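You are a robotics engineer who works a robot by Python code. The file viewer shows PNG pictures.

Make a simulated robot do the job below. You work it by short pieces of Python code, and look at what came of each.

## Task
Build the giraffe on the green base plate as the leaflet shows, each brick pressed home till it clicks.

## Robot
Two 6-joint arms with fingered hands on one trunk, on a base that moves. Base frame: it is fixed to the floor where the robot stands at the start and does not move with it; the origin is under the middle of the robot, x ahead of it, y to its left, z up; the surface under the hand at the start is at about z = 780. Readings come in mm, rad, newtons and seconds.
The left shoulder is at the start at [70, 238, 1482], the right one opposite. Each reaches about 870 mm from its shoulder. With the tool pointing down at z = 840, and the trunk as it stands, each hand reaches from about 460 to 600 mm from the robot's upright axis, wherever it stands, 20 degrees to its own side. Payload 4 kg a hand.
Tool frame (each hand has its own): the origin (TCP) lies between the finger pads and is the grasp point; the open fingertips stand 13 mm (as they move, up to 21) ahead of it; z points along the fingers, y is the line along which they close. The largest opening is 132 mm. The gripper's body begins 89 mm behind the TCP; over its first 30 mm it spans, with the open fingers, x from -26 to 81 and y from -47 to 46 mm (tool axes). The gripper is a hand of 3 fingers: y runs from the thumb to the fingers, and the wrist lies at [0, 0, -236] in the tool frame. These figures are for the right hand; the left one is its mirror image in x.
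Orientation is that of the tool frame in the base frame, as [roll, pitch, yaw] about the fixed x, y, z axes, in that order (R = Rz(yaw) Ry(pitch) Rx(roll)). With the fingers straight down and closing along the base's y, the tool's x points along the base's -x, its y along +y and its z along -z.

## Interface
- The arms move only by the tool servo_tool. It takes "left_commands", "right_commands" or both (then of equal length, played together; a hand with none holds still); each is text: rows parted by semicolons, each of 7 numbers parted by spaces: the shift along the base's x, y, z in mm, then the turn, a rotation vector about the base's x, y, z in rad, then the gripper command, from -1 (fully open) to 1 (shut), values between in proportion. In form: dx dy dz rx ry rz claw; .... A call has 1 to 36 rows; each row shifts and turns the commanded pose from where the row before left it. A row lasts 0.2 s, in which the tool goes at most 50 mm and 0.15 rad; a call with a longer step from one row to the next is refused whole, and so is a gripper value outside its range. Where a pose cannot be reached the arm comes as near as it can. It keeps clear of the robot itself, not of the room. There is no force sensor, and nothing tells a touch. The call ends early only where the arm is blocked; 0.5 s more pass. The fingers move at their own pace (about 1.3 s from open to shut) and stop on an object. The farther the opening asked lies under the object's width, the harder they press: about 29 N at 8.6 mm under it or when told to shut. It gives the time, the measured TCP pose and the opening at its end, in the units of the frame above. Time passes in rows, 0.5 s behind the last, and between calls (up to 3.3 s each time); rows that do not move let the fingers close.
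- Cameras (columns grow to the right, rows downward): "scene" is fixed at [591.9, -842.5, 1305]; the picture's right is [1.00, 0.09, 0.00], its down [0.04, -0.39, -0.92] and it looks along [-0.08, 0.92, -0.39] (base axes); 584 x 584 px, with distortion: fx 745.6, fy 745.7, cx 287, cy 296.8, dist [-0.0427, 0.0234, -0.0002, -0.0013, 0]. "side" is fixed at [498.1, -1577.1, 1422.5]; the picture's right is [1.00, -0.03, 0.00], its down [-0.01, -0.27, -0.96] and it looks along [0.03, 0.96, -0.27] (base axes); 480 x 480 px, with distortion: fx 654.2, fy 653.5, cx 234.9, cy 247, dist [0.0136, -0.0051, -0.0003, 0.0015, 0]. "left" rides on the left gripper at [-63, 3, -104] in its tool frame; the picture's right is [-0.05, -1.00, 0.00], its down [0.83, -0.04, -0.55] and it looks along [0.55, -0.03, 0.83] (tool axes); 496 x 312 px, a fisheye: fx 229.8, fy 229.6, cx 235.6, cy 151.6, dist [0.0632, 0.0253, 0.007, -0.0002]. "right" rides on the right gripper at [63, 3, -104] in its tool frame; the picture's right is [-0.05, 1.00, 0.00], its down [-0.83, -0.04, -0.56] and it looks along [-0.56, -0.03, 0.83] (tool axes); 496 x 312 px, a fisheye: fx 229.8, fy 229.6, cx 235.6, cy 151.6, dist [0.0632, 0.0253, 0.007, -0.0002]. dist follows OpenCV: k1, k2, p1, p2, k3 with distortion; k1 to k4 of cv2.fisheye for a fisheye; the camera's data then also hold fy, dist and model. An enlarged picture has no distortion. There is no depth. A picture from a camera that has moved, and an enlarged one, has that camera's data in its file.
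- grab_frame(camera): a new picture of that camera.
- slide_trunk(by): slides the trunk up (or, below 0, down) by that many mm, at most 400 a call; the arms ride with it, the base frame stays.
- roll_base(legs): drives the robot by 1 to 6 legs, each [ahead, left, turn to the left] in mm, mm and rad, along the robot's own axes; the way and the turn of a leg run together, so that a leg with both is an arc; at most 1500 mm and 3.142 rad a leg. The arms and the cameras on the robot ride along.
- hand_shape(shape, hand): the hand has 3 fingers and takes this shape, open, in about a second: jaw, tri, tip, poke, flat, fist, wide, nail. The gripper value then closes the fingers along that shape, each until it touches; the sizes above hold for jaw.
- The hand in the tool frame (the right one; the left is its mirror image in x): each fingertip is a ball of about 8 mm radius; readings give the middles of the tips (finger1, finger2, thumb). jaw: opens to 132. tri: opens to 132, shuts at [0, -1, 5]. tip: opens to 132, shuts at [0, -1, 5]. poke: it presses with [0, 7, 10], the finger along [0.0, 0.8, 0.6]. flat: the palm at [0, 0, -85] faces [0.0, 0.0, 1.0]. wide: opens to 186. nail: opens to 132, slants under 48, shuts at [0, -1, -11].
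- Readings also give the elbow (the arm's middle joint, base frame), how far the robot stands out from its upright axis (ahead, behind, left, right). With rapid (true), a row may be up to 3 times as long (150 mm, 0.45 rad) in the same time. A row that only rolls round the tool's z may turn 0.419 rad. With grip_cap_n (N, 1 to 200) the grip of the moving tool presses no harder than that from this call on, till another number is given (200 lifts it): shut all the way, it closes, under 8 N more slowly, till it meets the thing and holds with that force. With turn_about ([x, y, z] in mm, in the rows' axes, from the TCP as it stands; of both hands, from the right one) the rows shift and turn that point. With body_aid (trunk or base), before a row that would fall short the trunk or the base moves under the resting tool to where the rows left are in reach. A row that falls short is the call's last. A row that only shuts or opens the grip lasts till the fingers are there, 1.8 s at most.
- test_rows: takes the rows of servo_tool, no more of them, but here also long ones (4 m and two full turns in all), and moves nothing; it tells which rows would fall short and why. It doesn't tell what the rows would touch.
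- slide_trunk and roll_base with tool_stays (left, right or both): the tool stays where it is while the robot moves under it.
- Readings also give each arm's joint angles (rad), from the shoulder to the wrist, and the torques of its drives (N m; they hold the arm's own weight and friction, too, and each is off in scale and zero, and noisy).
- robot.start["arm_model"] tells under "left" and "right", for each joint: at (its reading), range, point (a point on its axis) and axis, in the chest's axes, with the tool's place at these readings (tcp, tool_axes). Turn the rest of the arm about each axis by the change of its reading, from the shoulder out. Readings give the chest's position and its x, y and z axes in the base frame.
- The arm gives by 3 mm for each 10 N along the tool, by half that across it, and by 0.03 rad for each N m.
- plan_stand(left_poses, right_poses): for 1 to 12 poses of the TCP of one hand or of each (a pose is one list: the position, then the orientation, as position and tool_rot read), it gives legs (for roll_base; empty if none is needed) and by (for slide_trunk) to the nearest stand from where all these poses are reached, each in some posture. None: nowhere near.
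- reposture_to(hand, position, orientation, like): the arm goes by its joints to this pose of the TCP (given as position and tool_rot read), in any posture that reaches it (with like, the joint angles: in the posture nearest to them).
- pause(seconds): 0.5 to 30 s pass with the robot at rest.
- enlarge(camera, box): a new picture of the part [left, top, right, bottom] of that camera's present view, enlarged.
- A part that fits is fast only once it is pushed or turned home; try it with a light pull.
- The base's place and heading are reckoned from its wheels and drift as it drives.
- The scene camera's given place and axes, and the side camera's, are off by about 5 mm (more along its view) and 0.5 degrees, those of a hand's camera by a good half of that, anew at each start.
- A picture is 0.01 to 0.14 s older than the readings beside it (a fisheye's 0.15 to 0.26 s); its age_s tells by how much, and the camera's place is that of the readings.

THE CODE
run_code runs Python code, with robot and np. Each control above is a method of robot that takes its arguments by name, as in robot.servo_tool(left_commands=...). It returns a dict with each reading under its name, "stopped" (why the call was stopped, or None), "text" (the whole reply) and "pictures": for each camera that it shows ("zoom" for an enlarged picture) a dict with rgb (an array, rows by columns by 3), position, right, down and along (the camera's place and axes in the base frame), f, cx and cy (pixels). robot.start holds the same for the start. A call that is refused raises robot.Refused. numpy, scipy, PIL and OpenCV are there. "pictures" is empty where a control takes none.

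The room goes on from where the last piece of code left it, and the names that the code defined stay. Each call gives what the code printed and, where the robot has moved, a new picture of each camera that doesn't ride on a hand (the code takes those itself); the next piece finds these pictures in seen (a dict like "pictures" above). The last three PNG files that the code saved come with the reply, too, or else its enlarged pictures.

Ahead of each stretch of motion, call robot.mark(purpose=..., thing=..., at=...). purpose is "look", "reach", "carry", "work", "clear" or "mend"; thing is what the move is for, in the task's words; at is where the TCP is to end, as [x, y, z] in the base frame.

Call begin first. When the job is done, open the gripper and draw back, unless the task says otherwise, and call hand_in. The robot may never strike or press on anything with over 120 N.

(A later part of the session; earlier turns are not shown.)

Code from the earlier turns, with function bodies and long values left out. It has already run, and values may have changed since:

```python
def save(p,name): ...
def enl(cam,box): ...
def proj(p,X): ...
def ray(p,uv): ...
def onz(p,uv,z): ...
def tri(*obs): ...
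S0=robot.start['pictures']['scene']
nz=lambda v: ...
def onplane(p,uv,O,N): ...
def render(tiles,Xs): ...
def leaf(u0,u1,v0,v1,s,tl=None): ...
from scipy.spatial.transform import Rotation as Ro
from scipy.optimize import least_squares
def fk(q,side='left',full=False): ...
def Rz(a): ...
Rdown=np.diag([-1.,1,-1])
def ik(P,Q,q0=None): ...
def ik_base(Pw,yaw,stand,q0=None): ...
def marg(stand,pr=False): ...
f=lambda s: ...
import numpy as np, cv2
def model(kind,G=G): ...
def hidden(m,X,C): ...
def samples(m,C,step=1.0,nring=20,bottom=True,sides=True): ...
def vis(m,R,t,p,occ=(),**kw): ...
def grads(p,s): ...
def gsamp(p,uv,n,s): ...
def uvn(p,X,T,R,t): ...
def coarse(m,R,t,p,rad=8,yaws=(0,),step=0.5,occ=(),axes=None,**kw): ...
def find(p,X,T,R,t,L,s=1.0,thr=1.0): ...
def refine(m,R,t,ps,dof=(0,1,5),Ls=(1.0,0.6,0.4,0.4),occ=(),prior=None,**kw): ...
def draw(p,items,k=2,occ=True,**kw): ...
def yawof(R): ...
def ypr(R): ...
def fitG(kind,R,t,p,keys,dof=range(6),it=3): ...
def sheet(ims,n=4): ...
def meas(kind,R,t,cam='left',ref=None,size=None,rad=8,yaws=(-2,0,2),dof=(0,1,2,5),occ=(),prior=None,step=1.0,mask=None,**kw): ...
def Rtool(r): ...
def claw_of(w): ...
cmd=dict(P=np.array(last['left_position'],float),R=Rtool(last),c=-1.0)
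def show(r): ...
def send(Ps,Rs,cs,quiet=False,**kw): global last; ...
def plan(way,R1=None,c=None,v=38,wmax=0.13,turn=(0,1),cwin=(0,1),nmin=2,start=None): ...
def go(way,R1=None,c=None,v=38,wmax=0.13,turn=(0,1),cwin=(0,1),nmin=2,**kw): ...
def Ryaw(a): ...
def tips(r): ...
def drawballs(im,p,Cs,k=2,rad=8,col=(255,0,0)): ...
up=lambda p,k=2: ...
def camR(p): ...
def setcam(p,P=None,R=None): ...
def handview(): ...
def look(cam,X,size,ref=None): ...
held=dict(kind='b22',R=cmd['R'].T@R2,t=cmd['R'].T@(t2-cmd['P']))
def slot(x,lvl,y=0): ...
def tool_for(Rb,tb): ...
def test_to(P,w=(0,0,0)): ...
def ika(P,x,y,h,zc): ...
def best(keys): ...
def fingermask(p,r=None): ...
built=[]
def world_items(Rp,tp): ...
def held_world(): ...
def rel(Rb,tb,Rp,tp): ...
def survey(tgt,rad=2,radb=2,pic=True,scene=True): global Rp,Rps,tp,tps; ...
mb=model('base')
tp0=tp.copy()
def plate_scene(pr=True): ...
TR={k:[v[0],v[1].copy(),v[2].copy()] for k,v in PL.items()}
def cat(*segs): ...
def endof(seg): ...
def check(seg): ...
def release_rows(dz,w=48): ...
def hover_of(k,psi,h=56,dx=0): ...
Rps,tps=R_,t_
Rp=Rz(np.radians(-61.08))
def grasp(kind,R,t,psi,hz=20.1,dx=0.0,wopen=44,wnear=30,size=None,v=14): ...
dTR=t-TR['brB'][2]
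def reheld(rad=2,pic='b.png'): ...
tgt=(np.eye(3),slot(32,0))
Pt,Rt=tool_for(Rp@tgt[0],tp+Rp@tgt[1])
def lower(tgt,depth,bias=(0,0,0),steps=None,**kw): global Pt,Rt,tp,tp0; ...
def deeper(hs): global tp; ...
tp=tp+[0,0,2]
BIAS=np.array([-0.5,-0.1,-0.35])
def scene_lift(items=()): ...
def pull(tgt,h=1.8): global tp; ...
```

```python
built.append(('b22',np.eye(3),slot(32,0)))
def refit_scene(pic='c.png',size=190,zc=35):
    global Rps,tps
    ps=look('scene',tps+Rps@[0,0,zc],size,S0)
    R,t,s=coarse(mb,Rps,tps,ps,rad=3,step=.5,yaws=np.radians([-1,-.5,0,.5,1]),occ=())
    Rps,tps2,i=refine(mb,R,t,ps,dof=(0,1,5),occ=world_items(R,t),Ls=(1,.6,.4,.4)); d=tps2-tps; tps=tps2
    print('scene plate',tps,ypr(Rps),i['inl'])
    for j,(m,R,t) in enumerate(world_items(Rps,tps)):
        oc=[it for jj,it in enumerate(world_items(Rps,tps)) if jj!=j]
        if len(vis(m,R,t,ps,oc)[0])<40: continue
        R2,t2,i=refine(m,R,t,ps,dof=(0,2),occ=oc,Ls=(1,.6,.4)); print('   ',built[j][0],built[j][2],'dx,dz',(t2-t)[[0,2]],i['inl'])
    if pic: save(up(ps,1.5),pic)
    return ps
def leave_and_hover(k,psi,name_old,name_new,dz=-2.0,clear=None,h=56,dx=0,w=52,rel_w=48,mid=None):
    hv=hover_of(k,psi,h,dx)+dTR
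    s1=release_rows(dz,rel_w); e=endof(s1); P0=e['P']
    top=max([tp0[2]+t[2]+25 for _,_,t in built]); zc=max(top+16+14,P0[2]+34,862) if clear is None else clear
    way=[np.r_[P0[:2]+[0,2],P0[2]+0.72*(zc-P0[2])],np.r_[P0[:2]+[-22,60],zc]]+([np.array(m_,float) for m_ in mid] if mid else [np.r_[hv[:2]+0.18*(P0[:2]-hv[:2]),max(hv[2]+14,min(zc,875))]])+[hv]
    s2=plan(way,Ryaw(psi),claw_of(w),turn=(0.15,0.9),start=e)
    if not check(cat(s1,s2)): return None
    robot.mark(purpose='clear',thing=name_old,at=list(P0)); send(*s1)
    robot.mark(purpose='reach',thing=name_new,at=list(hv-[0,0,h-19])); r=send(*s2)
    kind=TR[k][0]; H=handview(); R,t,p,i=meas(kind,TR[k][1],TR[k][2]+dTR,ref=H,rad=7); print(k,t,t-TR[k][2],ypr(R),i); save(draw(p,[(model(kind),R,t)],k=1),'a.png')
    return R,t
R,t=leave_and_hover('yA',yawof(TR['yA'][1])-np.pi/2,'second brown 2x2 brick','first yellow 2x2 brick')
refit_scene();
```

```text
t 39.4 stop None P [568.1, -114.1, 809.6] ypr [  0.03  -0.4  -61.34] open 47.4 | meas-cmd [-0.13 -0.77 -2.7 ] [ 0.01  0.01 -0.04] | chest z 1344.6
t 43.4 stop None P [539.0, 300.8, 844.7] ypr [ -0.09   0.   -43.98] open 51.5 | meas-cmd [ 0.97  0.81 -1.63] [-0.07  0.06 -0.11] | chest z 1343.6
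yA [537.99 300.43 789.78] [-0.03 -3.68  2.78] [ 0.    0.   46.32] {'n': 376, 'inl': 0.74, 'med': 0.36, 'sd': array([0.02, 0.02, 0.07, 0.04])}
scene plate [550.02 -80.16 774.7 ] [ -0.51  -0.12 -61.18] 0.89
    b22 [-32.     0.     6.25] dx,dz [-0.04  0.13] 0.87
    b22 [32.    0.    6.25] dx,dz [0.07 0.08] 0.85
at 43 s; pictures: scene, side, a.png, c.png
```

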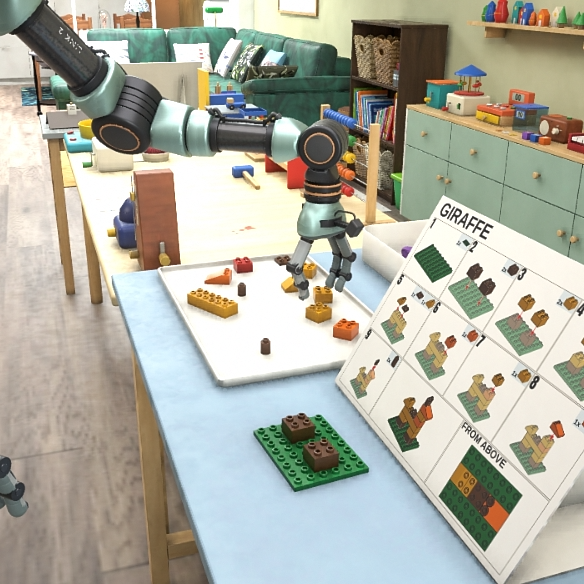

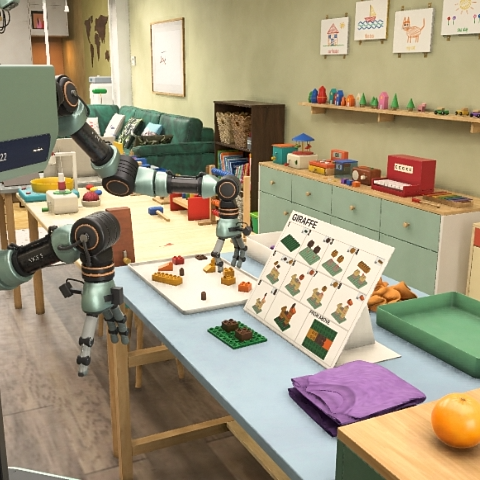

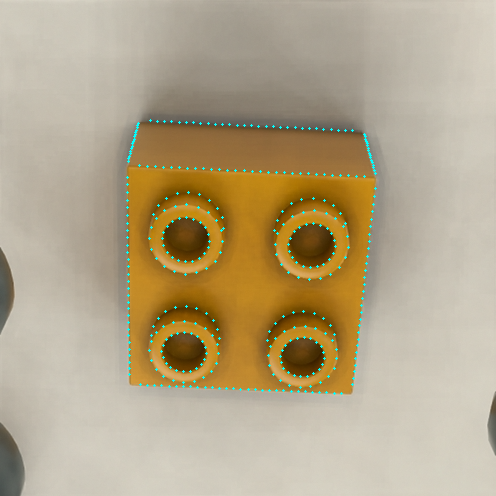

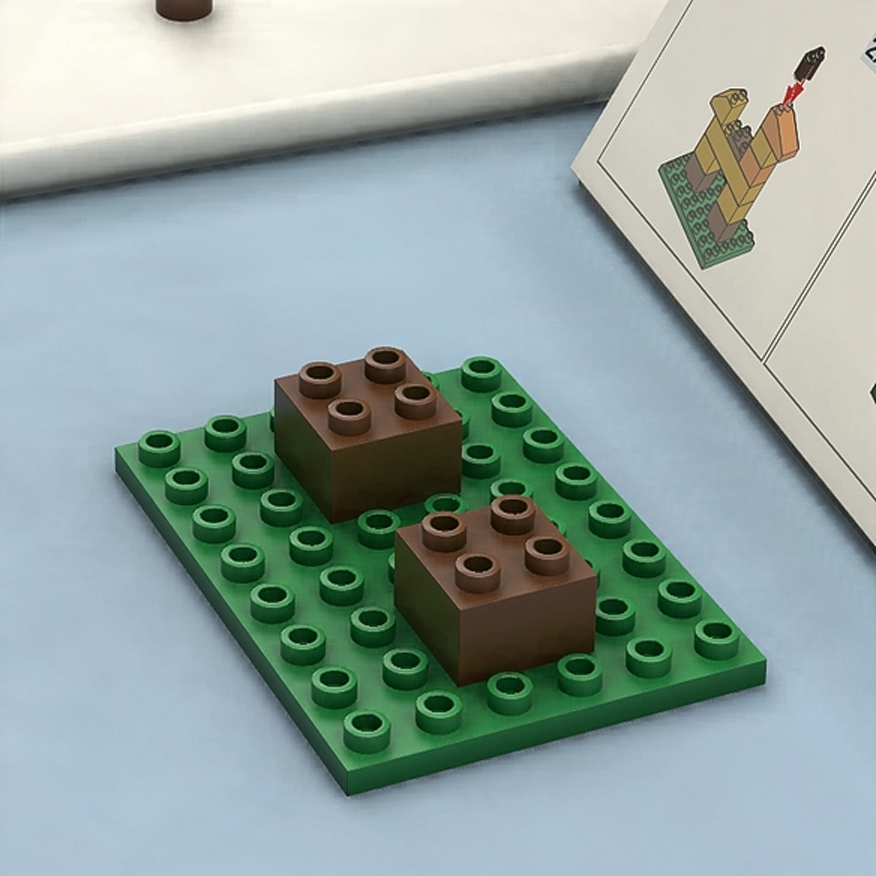

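```python
ref_h=np.array([551.75,-84.9,784.2]); ref_s=np.array([551.35,-80.26,774.7]); ref_dyaw=np.radians(-60.9+61.17)
def predict_plate(dz=0):
    global Rp,tp
    tp=ref_h+np.r_[(tps-ref_s)[:2],dz]; Rp=Rz(yawof(Rps)+ref_dyaw)
def carry(tgt,name,hover=10.0,clear=None,lift=30,mid=None,turn=(0.1,0.8),rad=4,scene=True):
    global Pt,Rt
    Pt,Rt=tool_for(Rp@tgt[0],tp+Rp@(tgt[1]+BIAS)); P0=cmd['P']
    top=max([tp[2]+t[2]+25 for _,_,t in built]); zc=max(top+held['t'][2]+14,Pt[2]+32,858) if clear is None else clear
    d=P0[:2]-Pt[:2]; u=d/np.linalg.norm(d)
    way=[np.r_[P0[:2]-4*u,P0[2]+lift]]+([np.array(m_,float) for m_ in mid] if mid else [np.r_[P0[:2]-70*u,max(P0[2]+lift+22,min(zc,875))]])+[np.r_[Pt[:2]+95*u,zc+3],np.r_[Pt[:2]+10*u,max(Pt[2]+hover+16,zc-8)],Pt+[0,0,hover]]
    s=plan(way,Rt,turn=turn)
    if not check(s): return None
    robot.mark(purpose='carry',thing=name,at=list(Pt)); r=send(*s); print(r['left_joint torques'],r['left_fingertips'])
    return survey(tgt,rad=rad,scene=scene)
dTR=t-TR['yA'][2]
r=grasp('b22',R,t,yawof(R)-np.pi/2,hz=17.6)
if abs(held['t'][2]-17.6)<2 and 27<r['left_opening']<32:
    predict_plate(); tgt=(np.eye(3),slot(-32,1)); e=carry(tgt,'first yellow 2x2 brick')
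```

```text
t 46.1 stop None P [537.9, 300.7, 804.9] ypr [ -0.15   0.17 -43.58] open 30.8 | meas-cmd [-0.58 -0.09 -2.48] [0.01 0.23 0.11] | chest z 1343.6
[[-12.0, 22.2, 4.6], [12.4, 20.8, 3.9], [0.2, -20.9, 3.0]]
in tool [-0.42 -0.41 16.6 ] [-1.63  1.18  0.92] {'n': 353, 'inl': 0.75, 'med': 0.28, 'sd': array([0.03, 0.03, 0.04, 0.06, 0.06, 0.05])}
t 50.3 stop None P [533.9, -54.4, 832.9] ypr [  1.52  -1.32 -61.63] open 30.1 | meas-cmd [-0.22  1.42 -3.  ] [-0.21  0.03  0.23] | chest z 1343.4
[12.25, -1.84, -0.44, 7.04, 0.04, 0.05, -0.05] [[-12.0, 22.2, 4.6], [11.7, 20.9, 4.6], [0.2, -20.9, 3.0]]
hand: err [-2.15 -0.09  9.77] ypr [-0.53  0.07  0.12] | plate [551.25 -86.14 783.85] [ -0.02   0.15 -61.17] 0.78 | in tool [-0.42 -0.17 16.75] [-2.19  1.39  0.77] 0.86
scene: err [-1.93  0.29 10.38] ypr [-0.16 -0.71  0.11] 0.76 | plate [550.05 -80.25 774.7 ] [ -0.51  -0.12 -61.19] 0.82
at 50 s; pictures: scene, side, b.png, a.png
```

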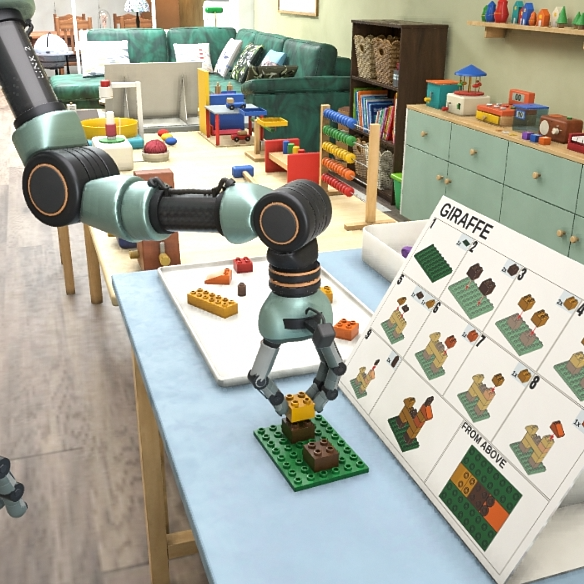

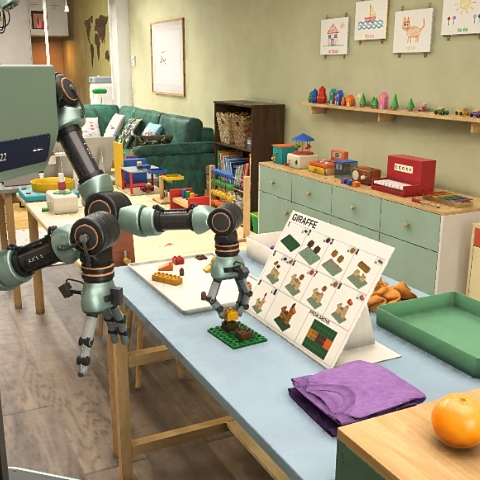

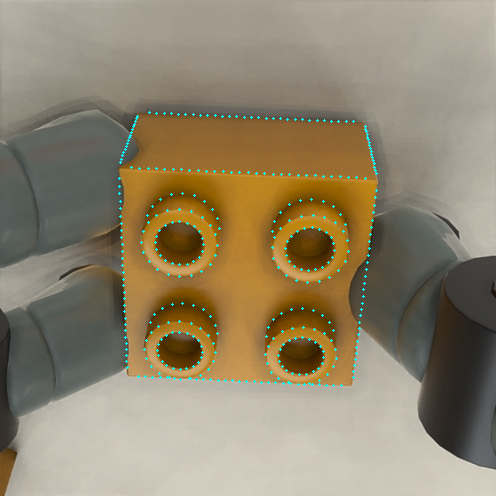

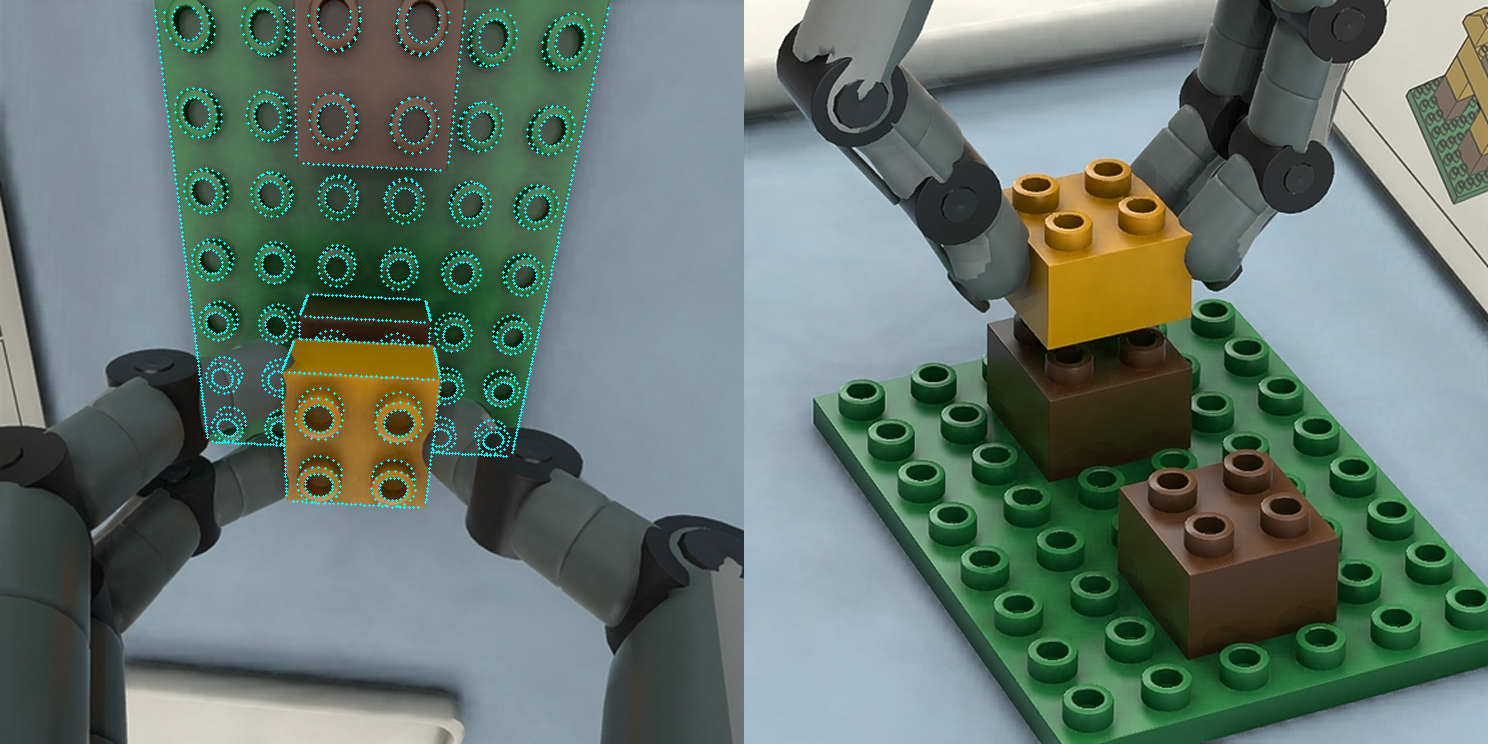

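```python
def asm_samples(R,t,p,occ=(),plate=True):
    items=[(mb,R,t)]+world_items(R,t); Xs=[];Ts=[];Ws=[]
    for j,(m,Rj,tj) in enumerate(items):
        if j==0 and not plate: continue
        X,T,K=vis(m,Rj,tj,p,[it for jj,it in enumerate(items) if jj!=j and jj>0]+list(occ),nring=16 if j==0 else 24,step=1.0 if j==0 else 0.7)
        Xs.append((X@Rj.T+tj-t)@R);Ts.append(T@Rj.T@R)
    return np.concatenate(Xs),np.concatenate(Ts)
def refine_asm(R,t,ps,occ=(),dof=range(6),Ls=(1.2,.8,.5,.4,.4),prior=None):
    dof=list(dof); R0=R.copy(); t0=t.copy()
    def pose(y):
        z=np.zeros(6); z[dof]=y; return Ro.from_rotvec(z[3:]/50).as_matrix()@R0,t0+z[:3]
    y=np.zeros(len(dof)); SS=[asm_samples(R,t,p,occ) for p in ps]
    for L in Ls:
        R,t=pose(y); obs=[]
        for p,(X,T) in zip(ps,SS):
            sc=p['f']/((t+[0,0,20]-p['position'])@p['along']); q,n,w=find(p,X,T,R,t,max(L*sc,2.0)); obs.append((p,X,q,n,w))
        def f(y):
            R,t=pose(y); r=np.concatenate([((proj(p,X@R.T+t)-q)*n).sum(1)*w for p,X,q,n,w in obs]); return r if prior is None else np.r_[r,y*prior]
        s=least_squares(f,y,loss='cauchy',f_scale=.5); y=s.x
    w=np.concatenate([o[4] for o in obs]); r=s.fun[:len(w)]
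    return (*pose(y),dict(inl=round(float((np.abs(r[w>0])<.7).mean()),2)))
def coarse_asm(R,t,p,occ,rad,radz,step=.6):
    X,T=asm_samples(R,t,p,occ); k=np.random.RandomState(0).permutation(len(X))[:700]; X=X[k];T=T[k]
    o=np.arange(-rad,rad+1e-6,step); oz=np.arange(-radz,radz+1e-6,1.0); off=np.stack(np.meshgrid(o,o,oz),-1).reshape(-1,3)
    _,n=uvn(p,X,T,R,t); W=X@R.T+t; S=[]
    for a in range(0,len(off),1000): S.append(np.sqrt(np.minimum(gsamp(p,proj(p,W[None]+off[a:a+1000,None]),n[None],1.2),20)).mean(1))
    return t+off[np.concatenate(S).argmax()]
def survey(tgt,rad=3,radb=2,pic=True,scene=True,radz=3):
    global Rp,tp,Rps,tps
    H=handview(); mh=model(held['kind'])
    Rb,tb,pb,ib=meas(held['kind'],*held_world(),ref=H,rad=radb,step=.5,yaws=(0,),dof=range(6) if held['kind']!='r11' else range(5),prior=None if held['kind']!='r11' else [0,0,0,.5,.5])
    held.update(R=cmd['R'].T@Rb,t=cmd['R'].T@(tb-cmd['P']))
    cz=min(tgt[1][2],60); pp=look('left',tp+Rp@[np.clip(tgt[1][0],-10,15),0,cz*0.5],165,H); occ=[(mh,Rb,tb)]
    tp=coarse_asm(Rp,tp,pp,occ,rad,radz); Rp,tp,ip=refine_asm(Rp,tp,[pp],occ); Rp,tp,ip=refine_asm(Rp,tp,[pp,pb],occ,Ls=(.5,.4))
    R,t=rel(Rb,tb,Rp,tp); print('hand: err',t-tgt[1],'ypr',ypr(R@tgt[0].T),'| plate',tp,ypr(Rp),ip['inl'],'| in tool',held['t'],ypr(Rdown@held['R']),ib['inl'])
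    ims=[draw(pp,[(mb,Rp,tp),(mh,Rb,tb)]+world_items(Rp,tp),k=1.5)]
    if scene:
        ps=look('scene',tps+Rps@(tgt[1]*[0.6,1,0.7]+[0,0,8]),150+0.4*tgt[1][2],S0); occ=[(mh,Rps@R,tps+Rps@t)]
        Rps,tps,i=refine_asm(Rps,tps,[ps],occ,dof=(0,1,5),Ls=(1.5,1,.6,.4))
        Rs1,ts1,i2=refine(mh,Rps@R,tps+Rps@t,ps,dof=(0,2,3,4,5),Ls=(1,.6,.4),prior=[0,0,1,1,1],occ=world_items(Rps,tps)); R2,t2=rel(Rs1,ts1,Rps,tps)
        print('scene: err',t2-tgt[1],'ypr',ypr(R2@tgt[0].T),i2['inl'],'| plate',tps,ypr(Rps),i['inl'])
        ims.append(cv2.resize(ps['rgb'],(744,744),interpolation=cv2.INTER_CUBIC))
    if pic: save(np.hstack(ims),'a.png')
    return t-tgt[1],R@tgt[0].T
e=survey(tgt)
robot.mark(purpose='work',thing='press first yellow 2x2 brick home',at=list(Pt))
lower(tgt,3,bias=(-0.4,-0.1,0)); e=survey(tgt); print('give',tp0-tp)
```

```text
hand: err [-2.13  0.01  9.69] ypr [-0.74 -0.08  0.18] | plate [551.16 -86.07 783.85] [  0.13   0.3  -61.21] 0.71 | in tool [-0.42 -0.19 16.75] [-2.24  1.39  0.79] 0.86
scene: err [-1.97  0.3  10.31] ypr [-0.17 -0.76  0.13] 0.74 | plate [550.03 -80.17 774.7 ] [ -0.51  -0.12 -61.17] 0.79
t 51.9 stop None P [535.4, -57.8, 825.8] ypr [  2.38  -1.09 -61.63] open 30.3 | meas-cmd [ 0.72 -0.35  2.61] [-0.02 -0.01  0.43] | chest z 1344.4
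[8.75, -1.21, -0.44, 3.44, 0.05, 0.24, 0.0] [[-12.0, 22.2, 4.6], [11.8, 21.4, 3.8], [0.2, -20.9, 3.0]]
hand: err [-0.38  0.02  2.72] ypr [0.2  0.62 0.08] | plate [550.67 -86.19 778.63] [  0.06   0.15 -61.36] 0.72 | in tool [-0.27 -0.42 16.31] [-2.12  1.86  0.7 ] 0.82
scene: err [-0.35  0.08  2.82] ypr [0.54 0.31 0.03] 0.81 | plate [550.83 -80.1  774.7 ] [ -0.51  -0.12 -61.17] 0.79
give [0.48 0.12 5.21]
at 52 s; pictures: scene, side, a.png
```

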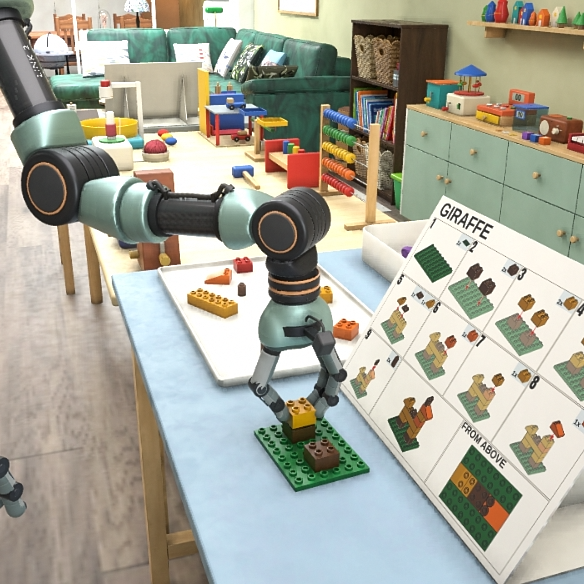

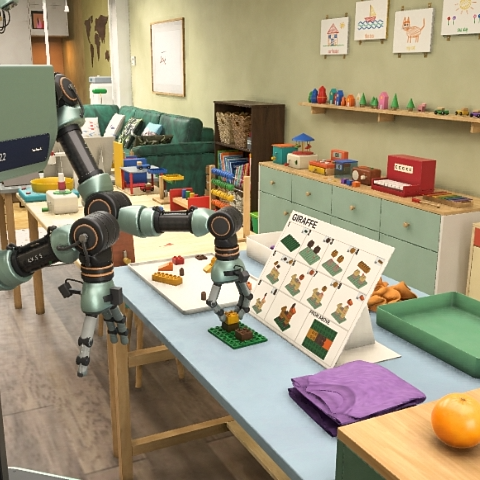

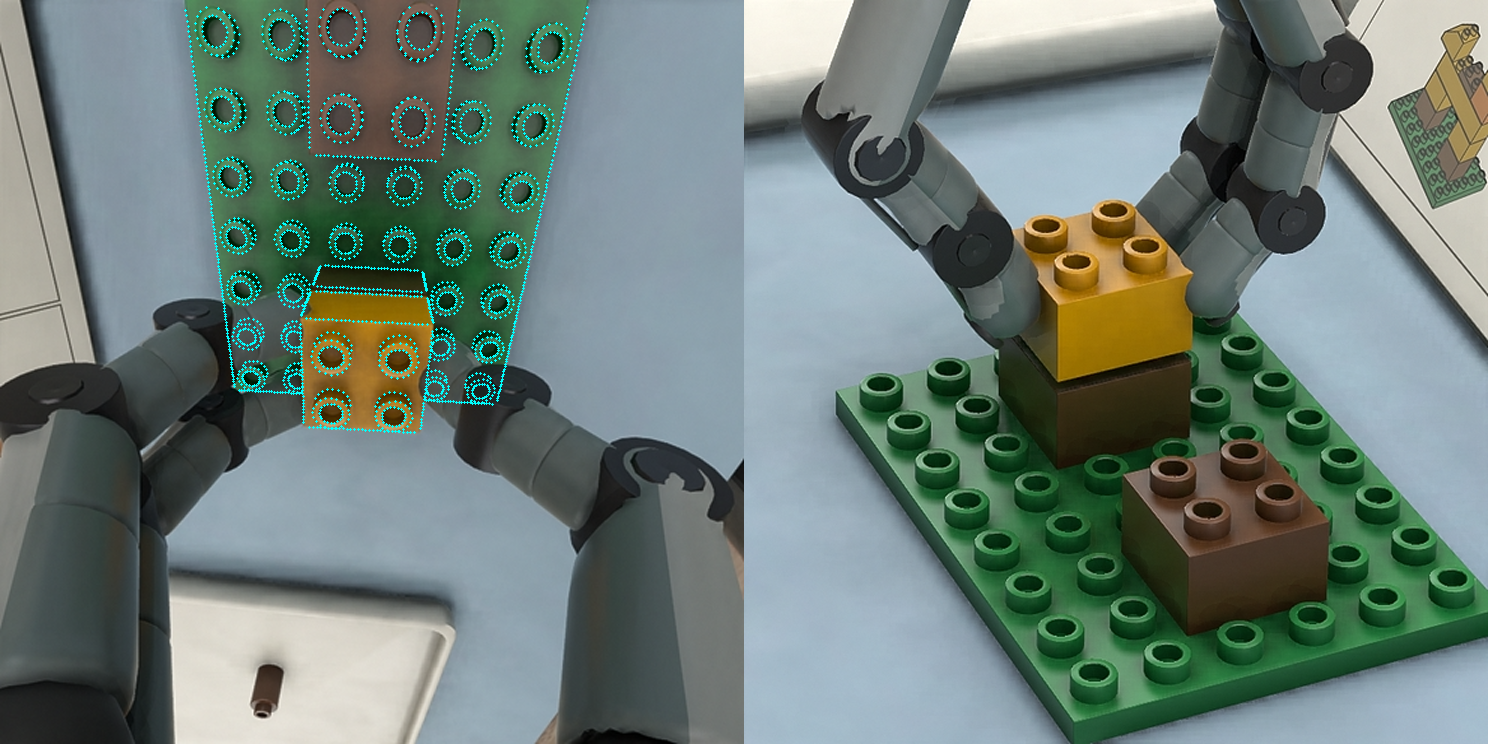

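```python
def press_pull(tgt,depth=12.5,h=1.8,scene=True):
    global tp
    P_=cmd['P'].copy(); z0=P_[2]; zb=Pt[2]-depth; z1=Pt[2]+h
    n=int(np.ceil((z0-zb)/2.4)); m=int(np.ceil((z1-zb)/5))
    zs=list(np.linspace(z0,zb,n+1)[1:])+[zb,zb]+list(np.linspace(zb,z1,m+1)[1:])
    r=send([np.r_[P_[:2],z] for z in zs],[cmd['R']]*len(zs),[cmd['c']]*len(zs)); print(r['left_joint torques'])
    tp=np.r_[tp[:2],tp0[2]+1.5]; e=survey(tgt,scene=False); print('plate lifted by',tp[2]-tp0[2])
    if scene:
        ps=look('scene',tps+Rps@(tgt[1]*[0.6,1,0.7]+[0,0,8]),150+0.4*tgt[1][2],S0); save(up(ps,1.5),'b.png')
    return e
e=press_pull(tgt)
```

```text
t 54.1 stop None P [533.6, -56.0, 826.3] ypr [  2.21  -0.97 -61.68] open 31.0 | meas-cmd [-1.08  1.45 -1.69] [-0.    0.2   0.37] | chest z 1344.7
[11.86, -2.73, -0.54, 7.49, 0.02, 0.05, -0.04]
hand: err [-0.3   0.01 -0.32] ypr [0.15 0.71 0.04] | plate [550.69 -86.35 786.43] [ -0.4   -0.22 -61.37] 0.71 | in tool [-0.33 -0.29 16.57] [-2.62  1.58  0.66] 0.84
plate lifted by 2.585618331645719
at 54 s; pictures: scene, side, a.png, b.png
```

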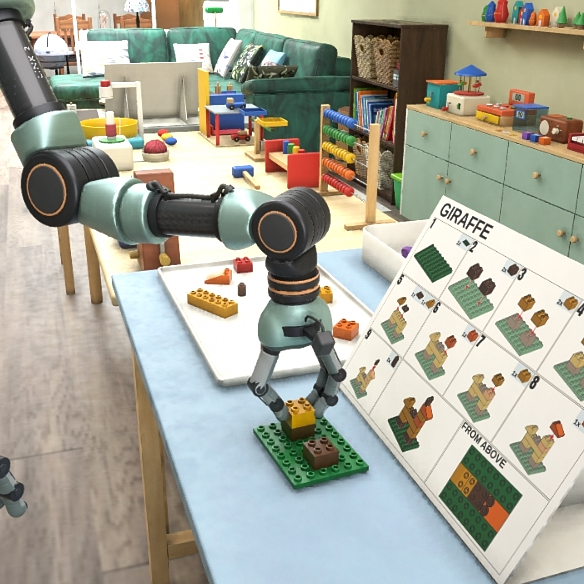

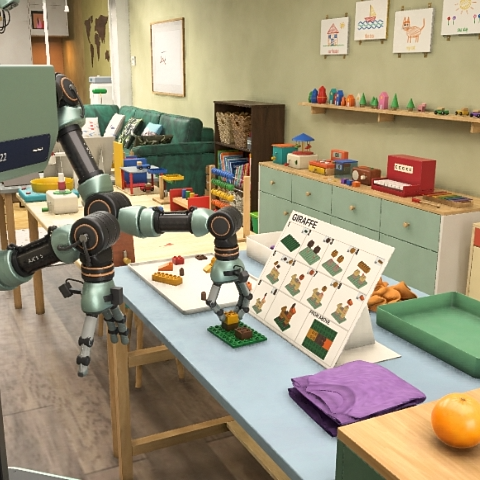

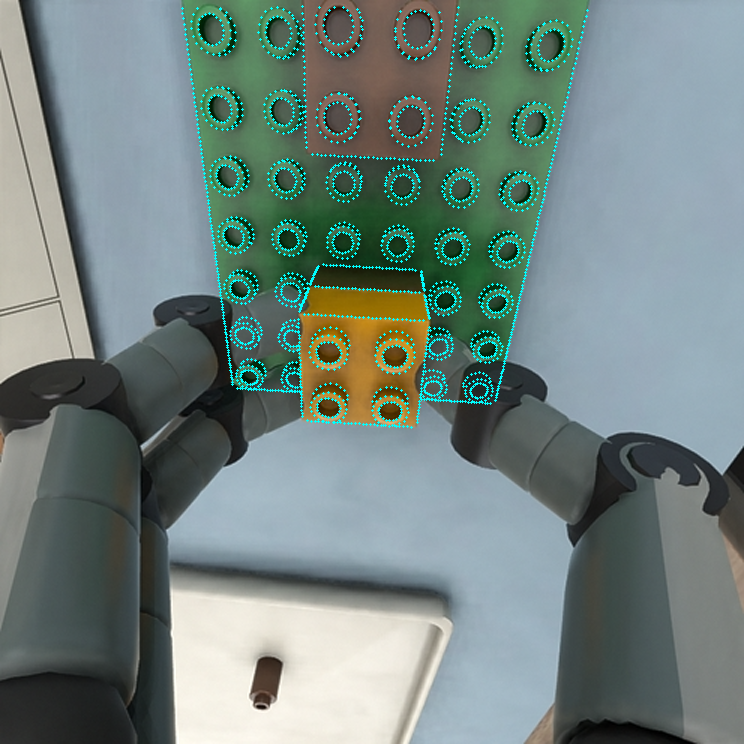

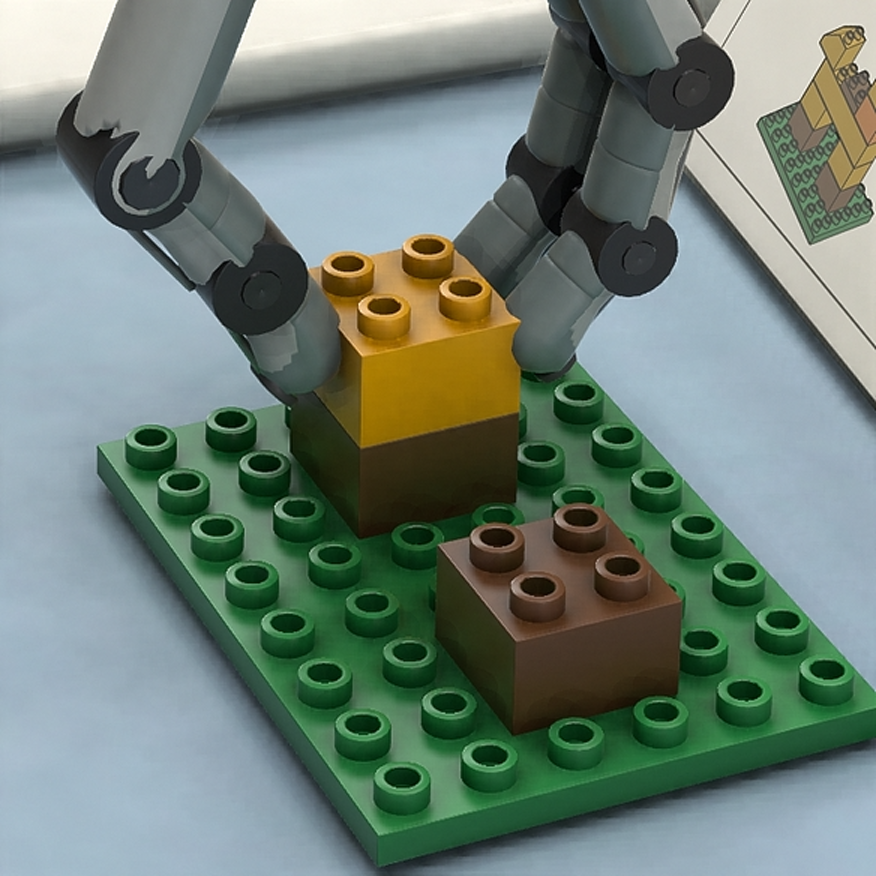

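```python
built.append(('b22',np.eye(3),slot(-32,1)))
BIAS=np.array([-0.35,0,-0.3])
R,t=leave_and_hover('yB',yawof(TR['yB'][1])-np.pi/2,'first yellow 2x2 brick','second yellow 2x2 brick',dz=-2.4)
refit_scene();
```

```text
t 55.4 stop None P [535.0, -56.8, 824.1] ypr [  2.27  -0.97 -61.57] open 48.0 | meas-cmd [ 0.32  0.65 -1.49] [0.02 0.14 0.48] | chest z 1344.9
t 60.1 stop None P [540.0, 380.8, 843.5] ypr [ -0.15  -0.11 -79.33] open 52.1 | meas-cmd [-0.52  0.08 -2.28] [-0.14  0.12  0.1 ] | chest z 1344.9
yB [538.73 381.04 789.46] [-1.82 -3.36  2.46] [ 0.    0.   10.63] {'n': 374, 'inl': 0.71, 'med': 0.43, 'sd': array([0.01, 0.03, 0.07, 0.04])}
scene plate [550.35 -80.19 774.7 ] [ -0.51  -0.12 -61.14] 0.89
    b22 [-32.     0.     6.25] dx,dz [-0.04  0.46] 0.92
    b22 [32.    0.    6.25] dx,dz [0.04 0.07] 0.87
    b22 [-32.     0.    25.45] dx,dz [-0.1   0.16] 0.9
at 60 s; pictures: scene, side, a.png, c.png
```

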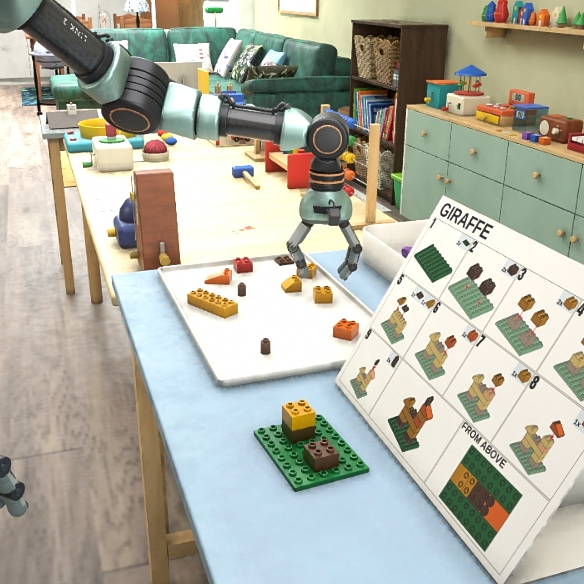

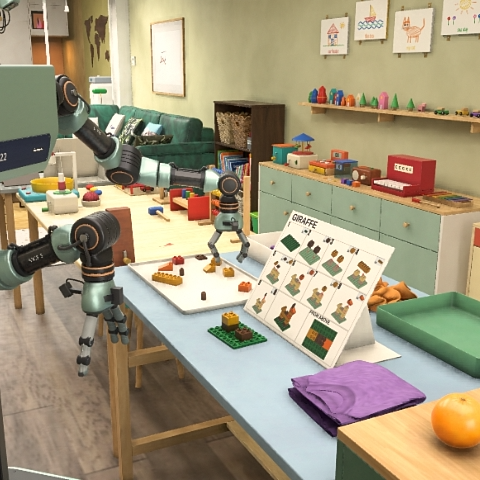

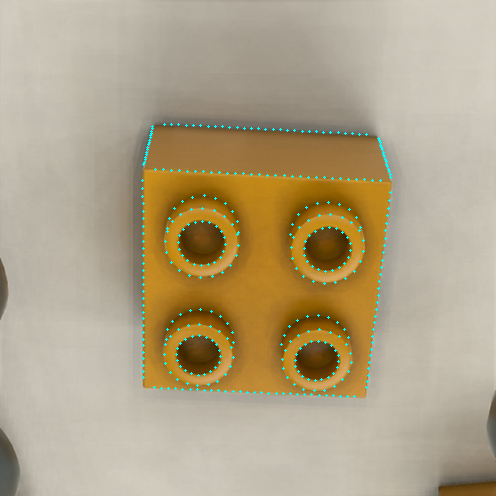

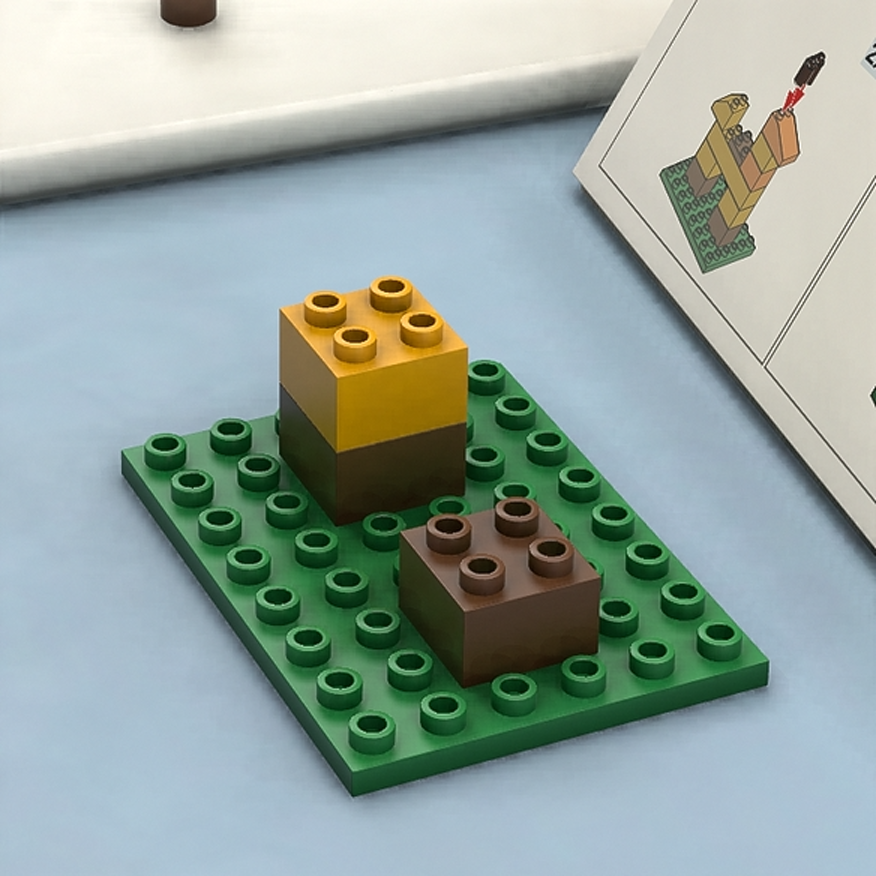

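```python
dTR=t-TR['yB'][2]
r=grasp('b22',R,t,yawof(R)-np.pi/2,hz=17.8)
if abs(held['t'][2]-17.6)<2 and 27<r['left_opening']<32:
    predict_plate(); tgt=(np.eye(3),slot(32,1)); e=carry(tgt,'second yellow 2x2 brick',mid=[(532,310,860),(528,130,870)])
```

```text
t 62.7 stop None P [538.9, 382.1, 805.8] ypr [ -0.15  -0.11 -79.33] open 29.3 | meas-cmd [-0.44  1.05 -1.46] [-0.14  0.12  0.04] | chest z 1344.9
[[-12.3, 22.5, 4.9], [12.7, 21.8, 4.5], [-0.5, -21.3, 3.3]]
in tool [ 0.49  0.27 17.65] [-1.11  0.58  0.05] {'n': 350, 'inl': 0.75, 'med': 0.32, 'sd': array([0.04, 0.03, 0.05, 0.04, 0.08, 0.05])}
t 67.8 stop None P [563.9, -112.7, 835.6] ypr [  1.41  -0.57 -61.  ] open 29.2 | meas-cmd [-1.87  0.35 -1.4 ] [ 0.15 -0.25 -0.06] | chest z 1344.3
[14.25, -2.69, -0.51, 6.71, 0.1, 0.07, -0.07] [[-12.3, 22.5, 4.9], [12.7, 21.8, 4.5], [-0.4, -20.0, 3.1]]
hand: err [-1.47 -1.75  9.93] ypr [ 0.21 -0.04 -0.16] | plate [552.54 -84.99 783.9 ] [ -0.4    0.19 -60.89] 0.81 | in tool [ 0.49  0.25 17.82] [-1.31  0.72 -0.12] 0.8
scene: err [-1.16 -1.2  10.77] ypr [-0.2  -0.48  0.72] 0.64 | plate [550.36 -80.14 774.7 ] [ -0.51  -0.12 -61.13] 0.76
at 68 s; pictures: scene, side, b.png, a.png
```

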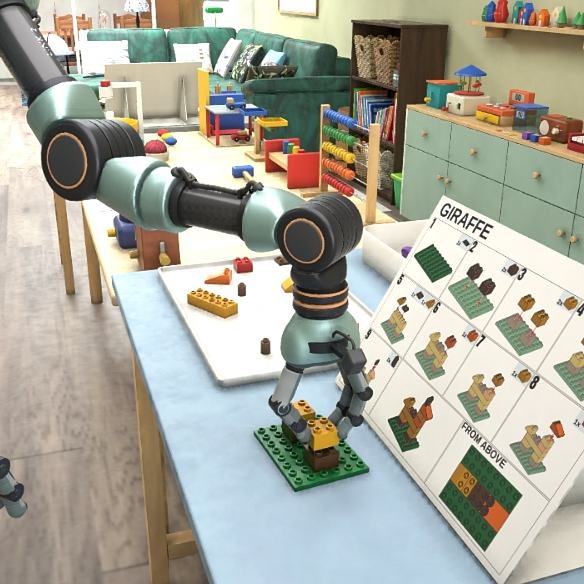

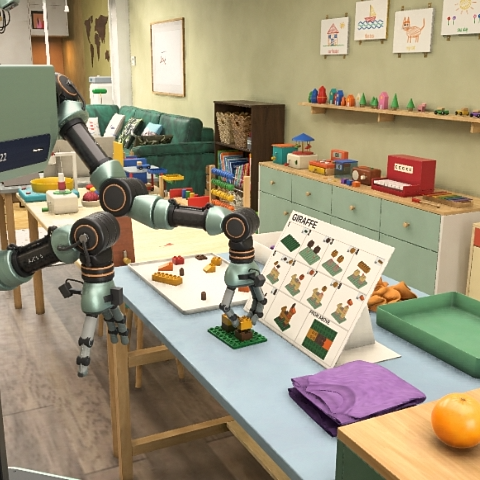

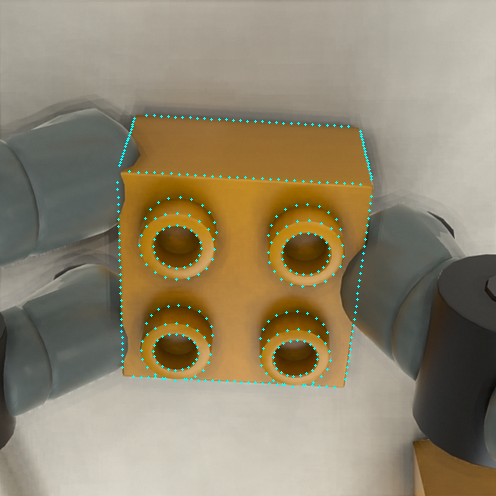

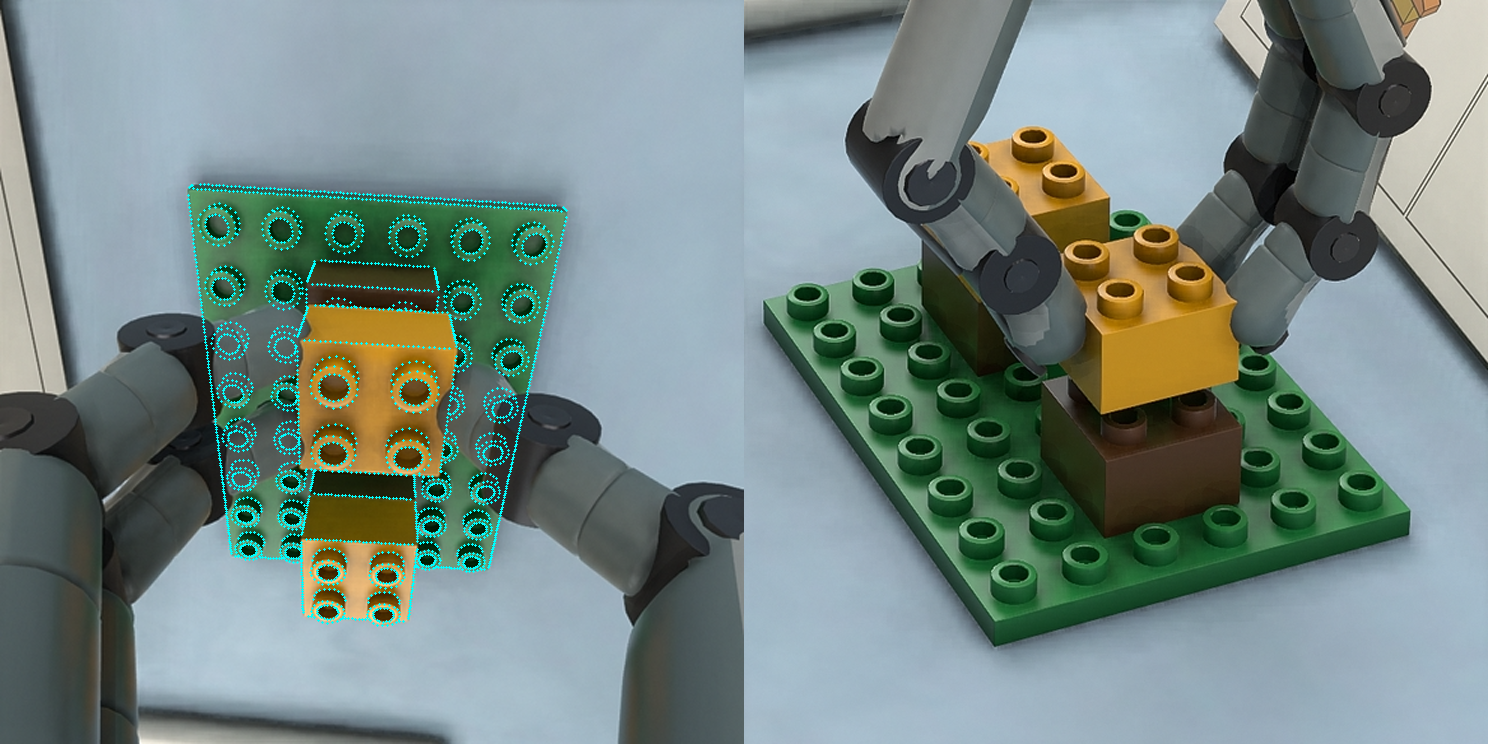

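```python
e=survey(tgt,pic=False)
robot.mark(purpose='work',thing='press second yellow 2x2 brick home',at=list(Pt))
lower(tgt,3,bias=BIAS+[0,-0.1,0.2]); e=survey(tgt); print('give',tp0-tp)
```

```text
hand: err [-1.47 -1.75  9.93] ypr [ 0.2  -0.04 -0.15] | plate [552.54 -84.98 783.89] [ -0.4    0.19 -60.89] 0.81 | in tool [ 0.49  0.25 17.82] [-1.32  0.73 -0.12] 0.8
scene: err [-1.51 -1.84 10.67] ypr [-0.12 -0.61 -0.33] 0.54 | plate [550.36 -80.14 774.7 ] [ -0.51  -0.12 -61.13] 0.75
t 69.3 stop None P [567.2, -112.5, 828.2] ypr [  0.84  -0.4  -60.48] open 29.5 | meas-cmd [-0.54  0.71  4.25] [0.08 0.14 0.3 ] | chest z 1344.9
[9.89, -2.01, -0.49, 3.07, 0.27, 0.41, 0.01] [[-12.3, 22.5, 4.9], [12.7, 21.8, 4.5], [-0.4, -20.0, 3.1]]
hand: err [-0.75  0.91  3.68] ypr [-0.73  0.86  0.42] | plate [551.96 -85.52 777.64] [ -0.2    0.07 -61.25] 0.81 | in tool [ 0.74  0.22 17.23] [-1.85  1.46 -0.08] 0.8
scene: err [-0.59  1.2   3.92] ypr [-0.79  0.72  0.38] 0.81 | plate [550.33 -80.15 774.7 ] [ -0.51  -0.12 -61.12] 0.75
give [0.58 0.54 6.26]
at 69 s; pictures: scene, side, a.png
```

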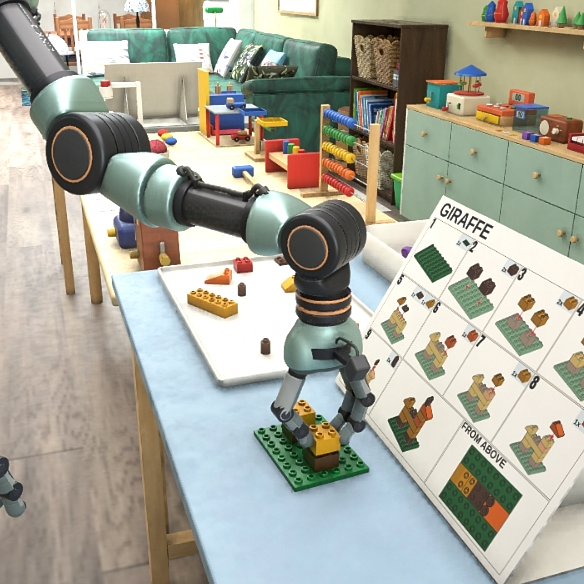

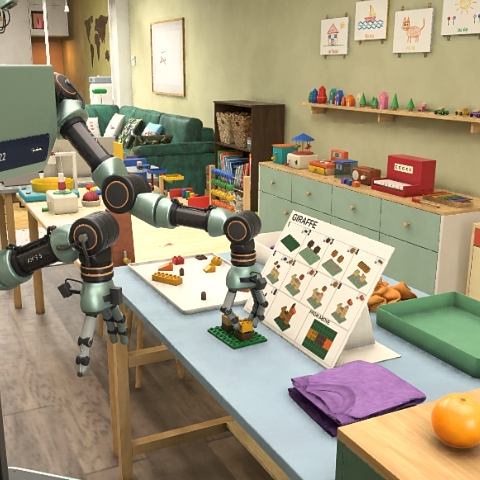

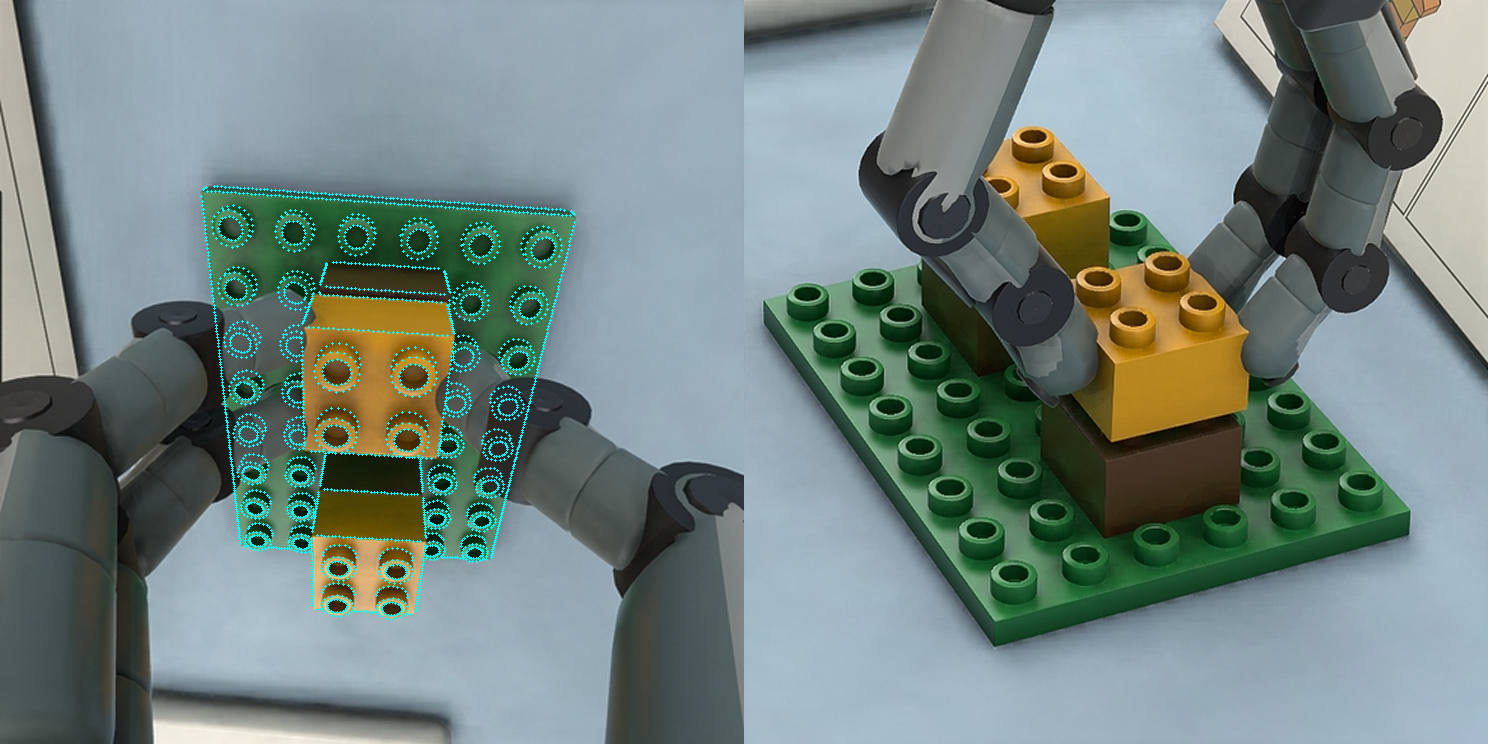

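```python
robot.mark(purpose='mend',thing='second yellow 2x2 brick',at=list(Pt+[0,0,3]))
d=Rp@[0.3,-0.9,0]; P_=cmd['P']; R_=Rz(np.radians(-0.35))@cmd['R']
r=send([P_+[0,0,4],P_+[0,0,7.2],P_+d+[0,0,7.2],P_+d+[0,0,6.2]],[cmd['R'],cmd['R'],R_,R_],[1]*4); print(r['left_joint torques'])
tp=tp+[0,0,5]; e=survey(tgt); print('give',tp0-tp)
```

```text
t 70.2 stop None P [567.0, -113.6, 828.5] ypr [  1.29  -0.4  -61.  ] open 29.5 | meas-cmd [-0.1   0.31 -1.66] [ 0.3  -0.27  0.14] | chest z 1344.8
[14.07, -3.43, -0.49, 7.41, -0.02, 0.09, -0.01]
hand: err [-0.29  1.51  3.98] ypr [-0.28  0.41 -0.07] | plate [550.5  -86.27 783.12] [ -0.47   0.14 -61.09] 0.82 | in tool [ 0.6  0.3 17.7] [-1.67  1.08 -0.05] 0.85
scene: err [-0.58  0.99  3.88] ypr [-0.14 -0.03 -0.02] 0.82 | plate [550.35 -80.15 774.7 ] [ -0.51  -0.12 -61.11] 0.73
give [2.04 1.29 0.77]
at 70 s; pictures: scene, side, a.png
```

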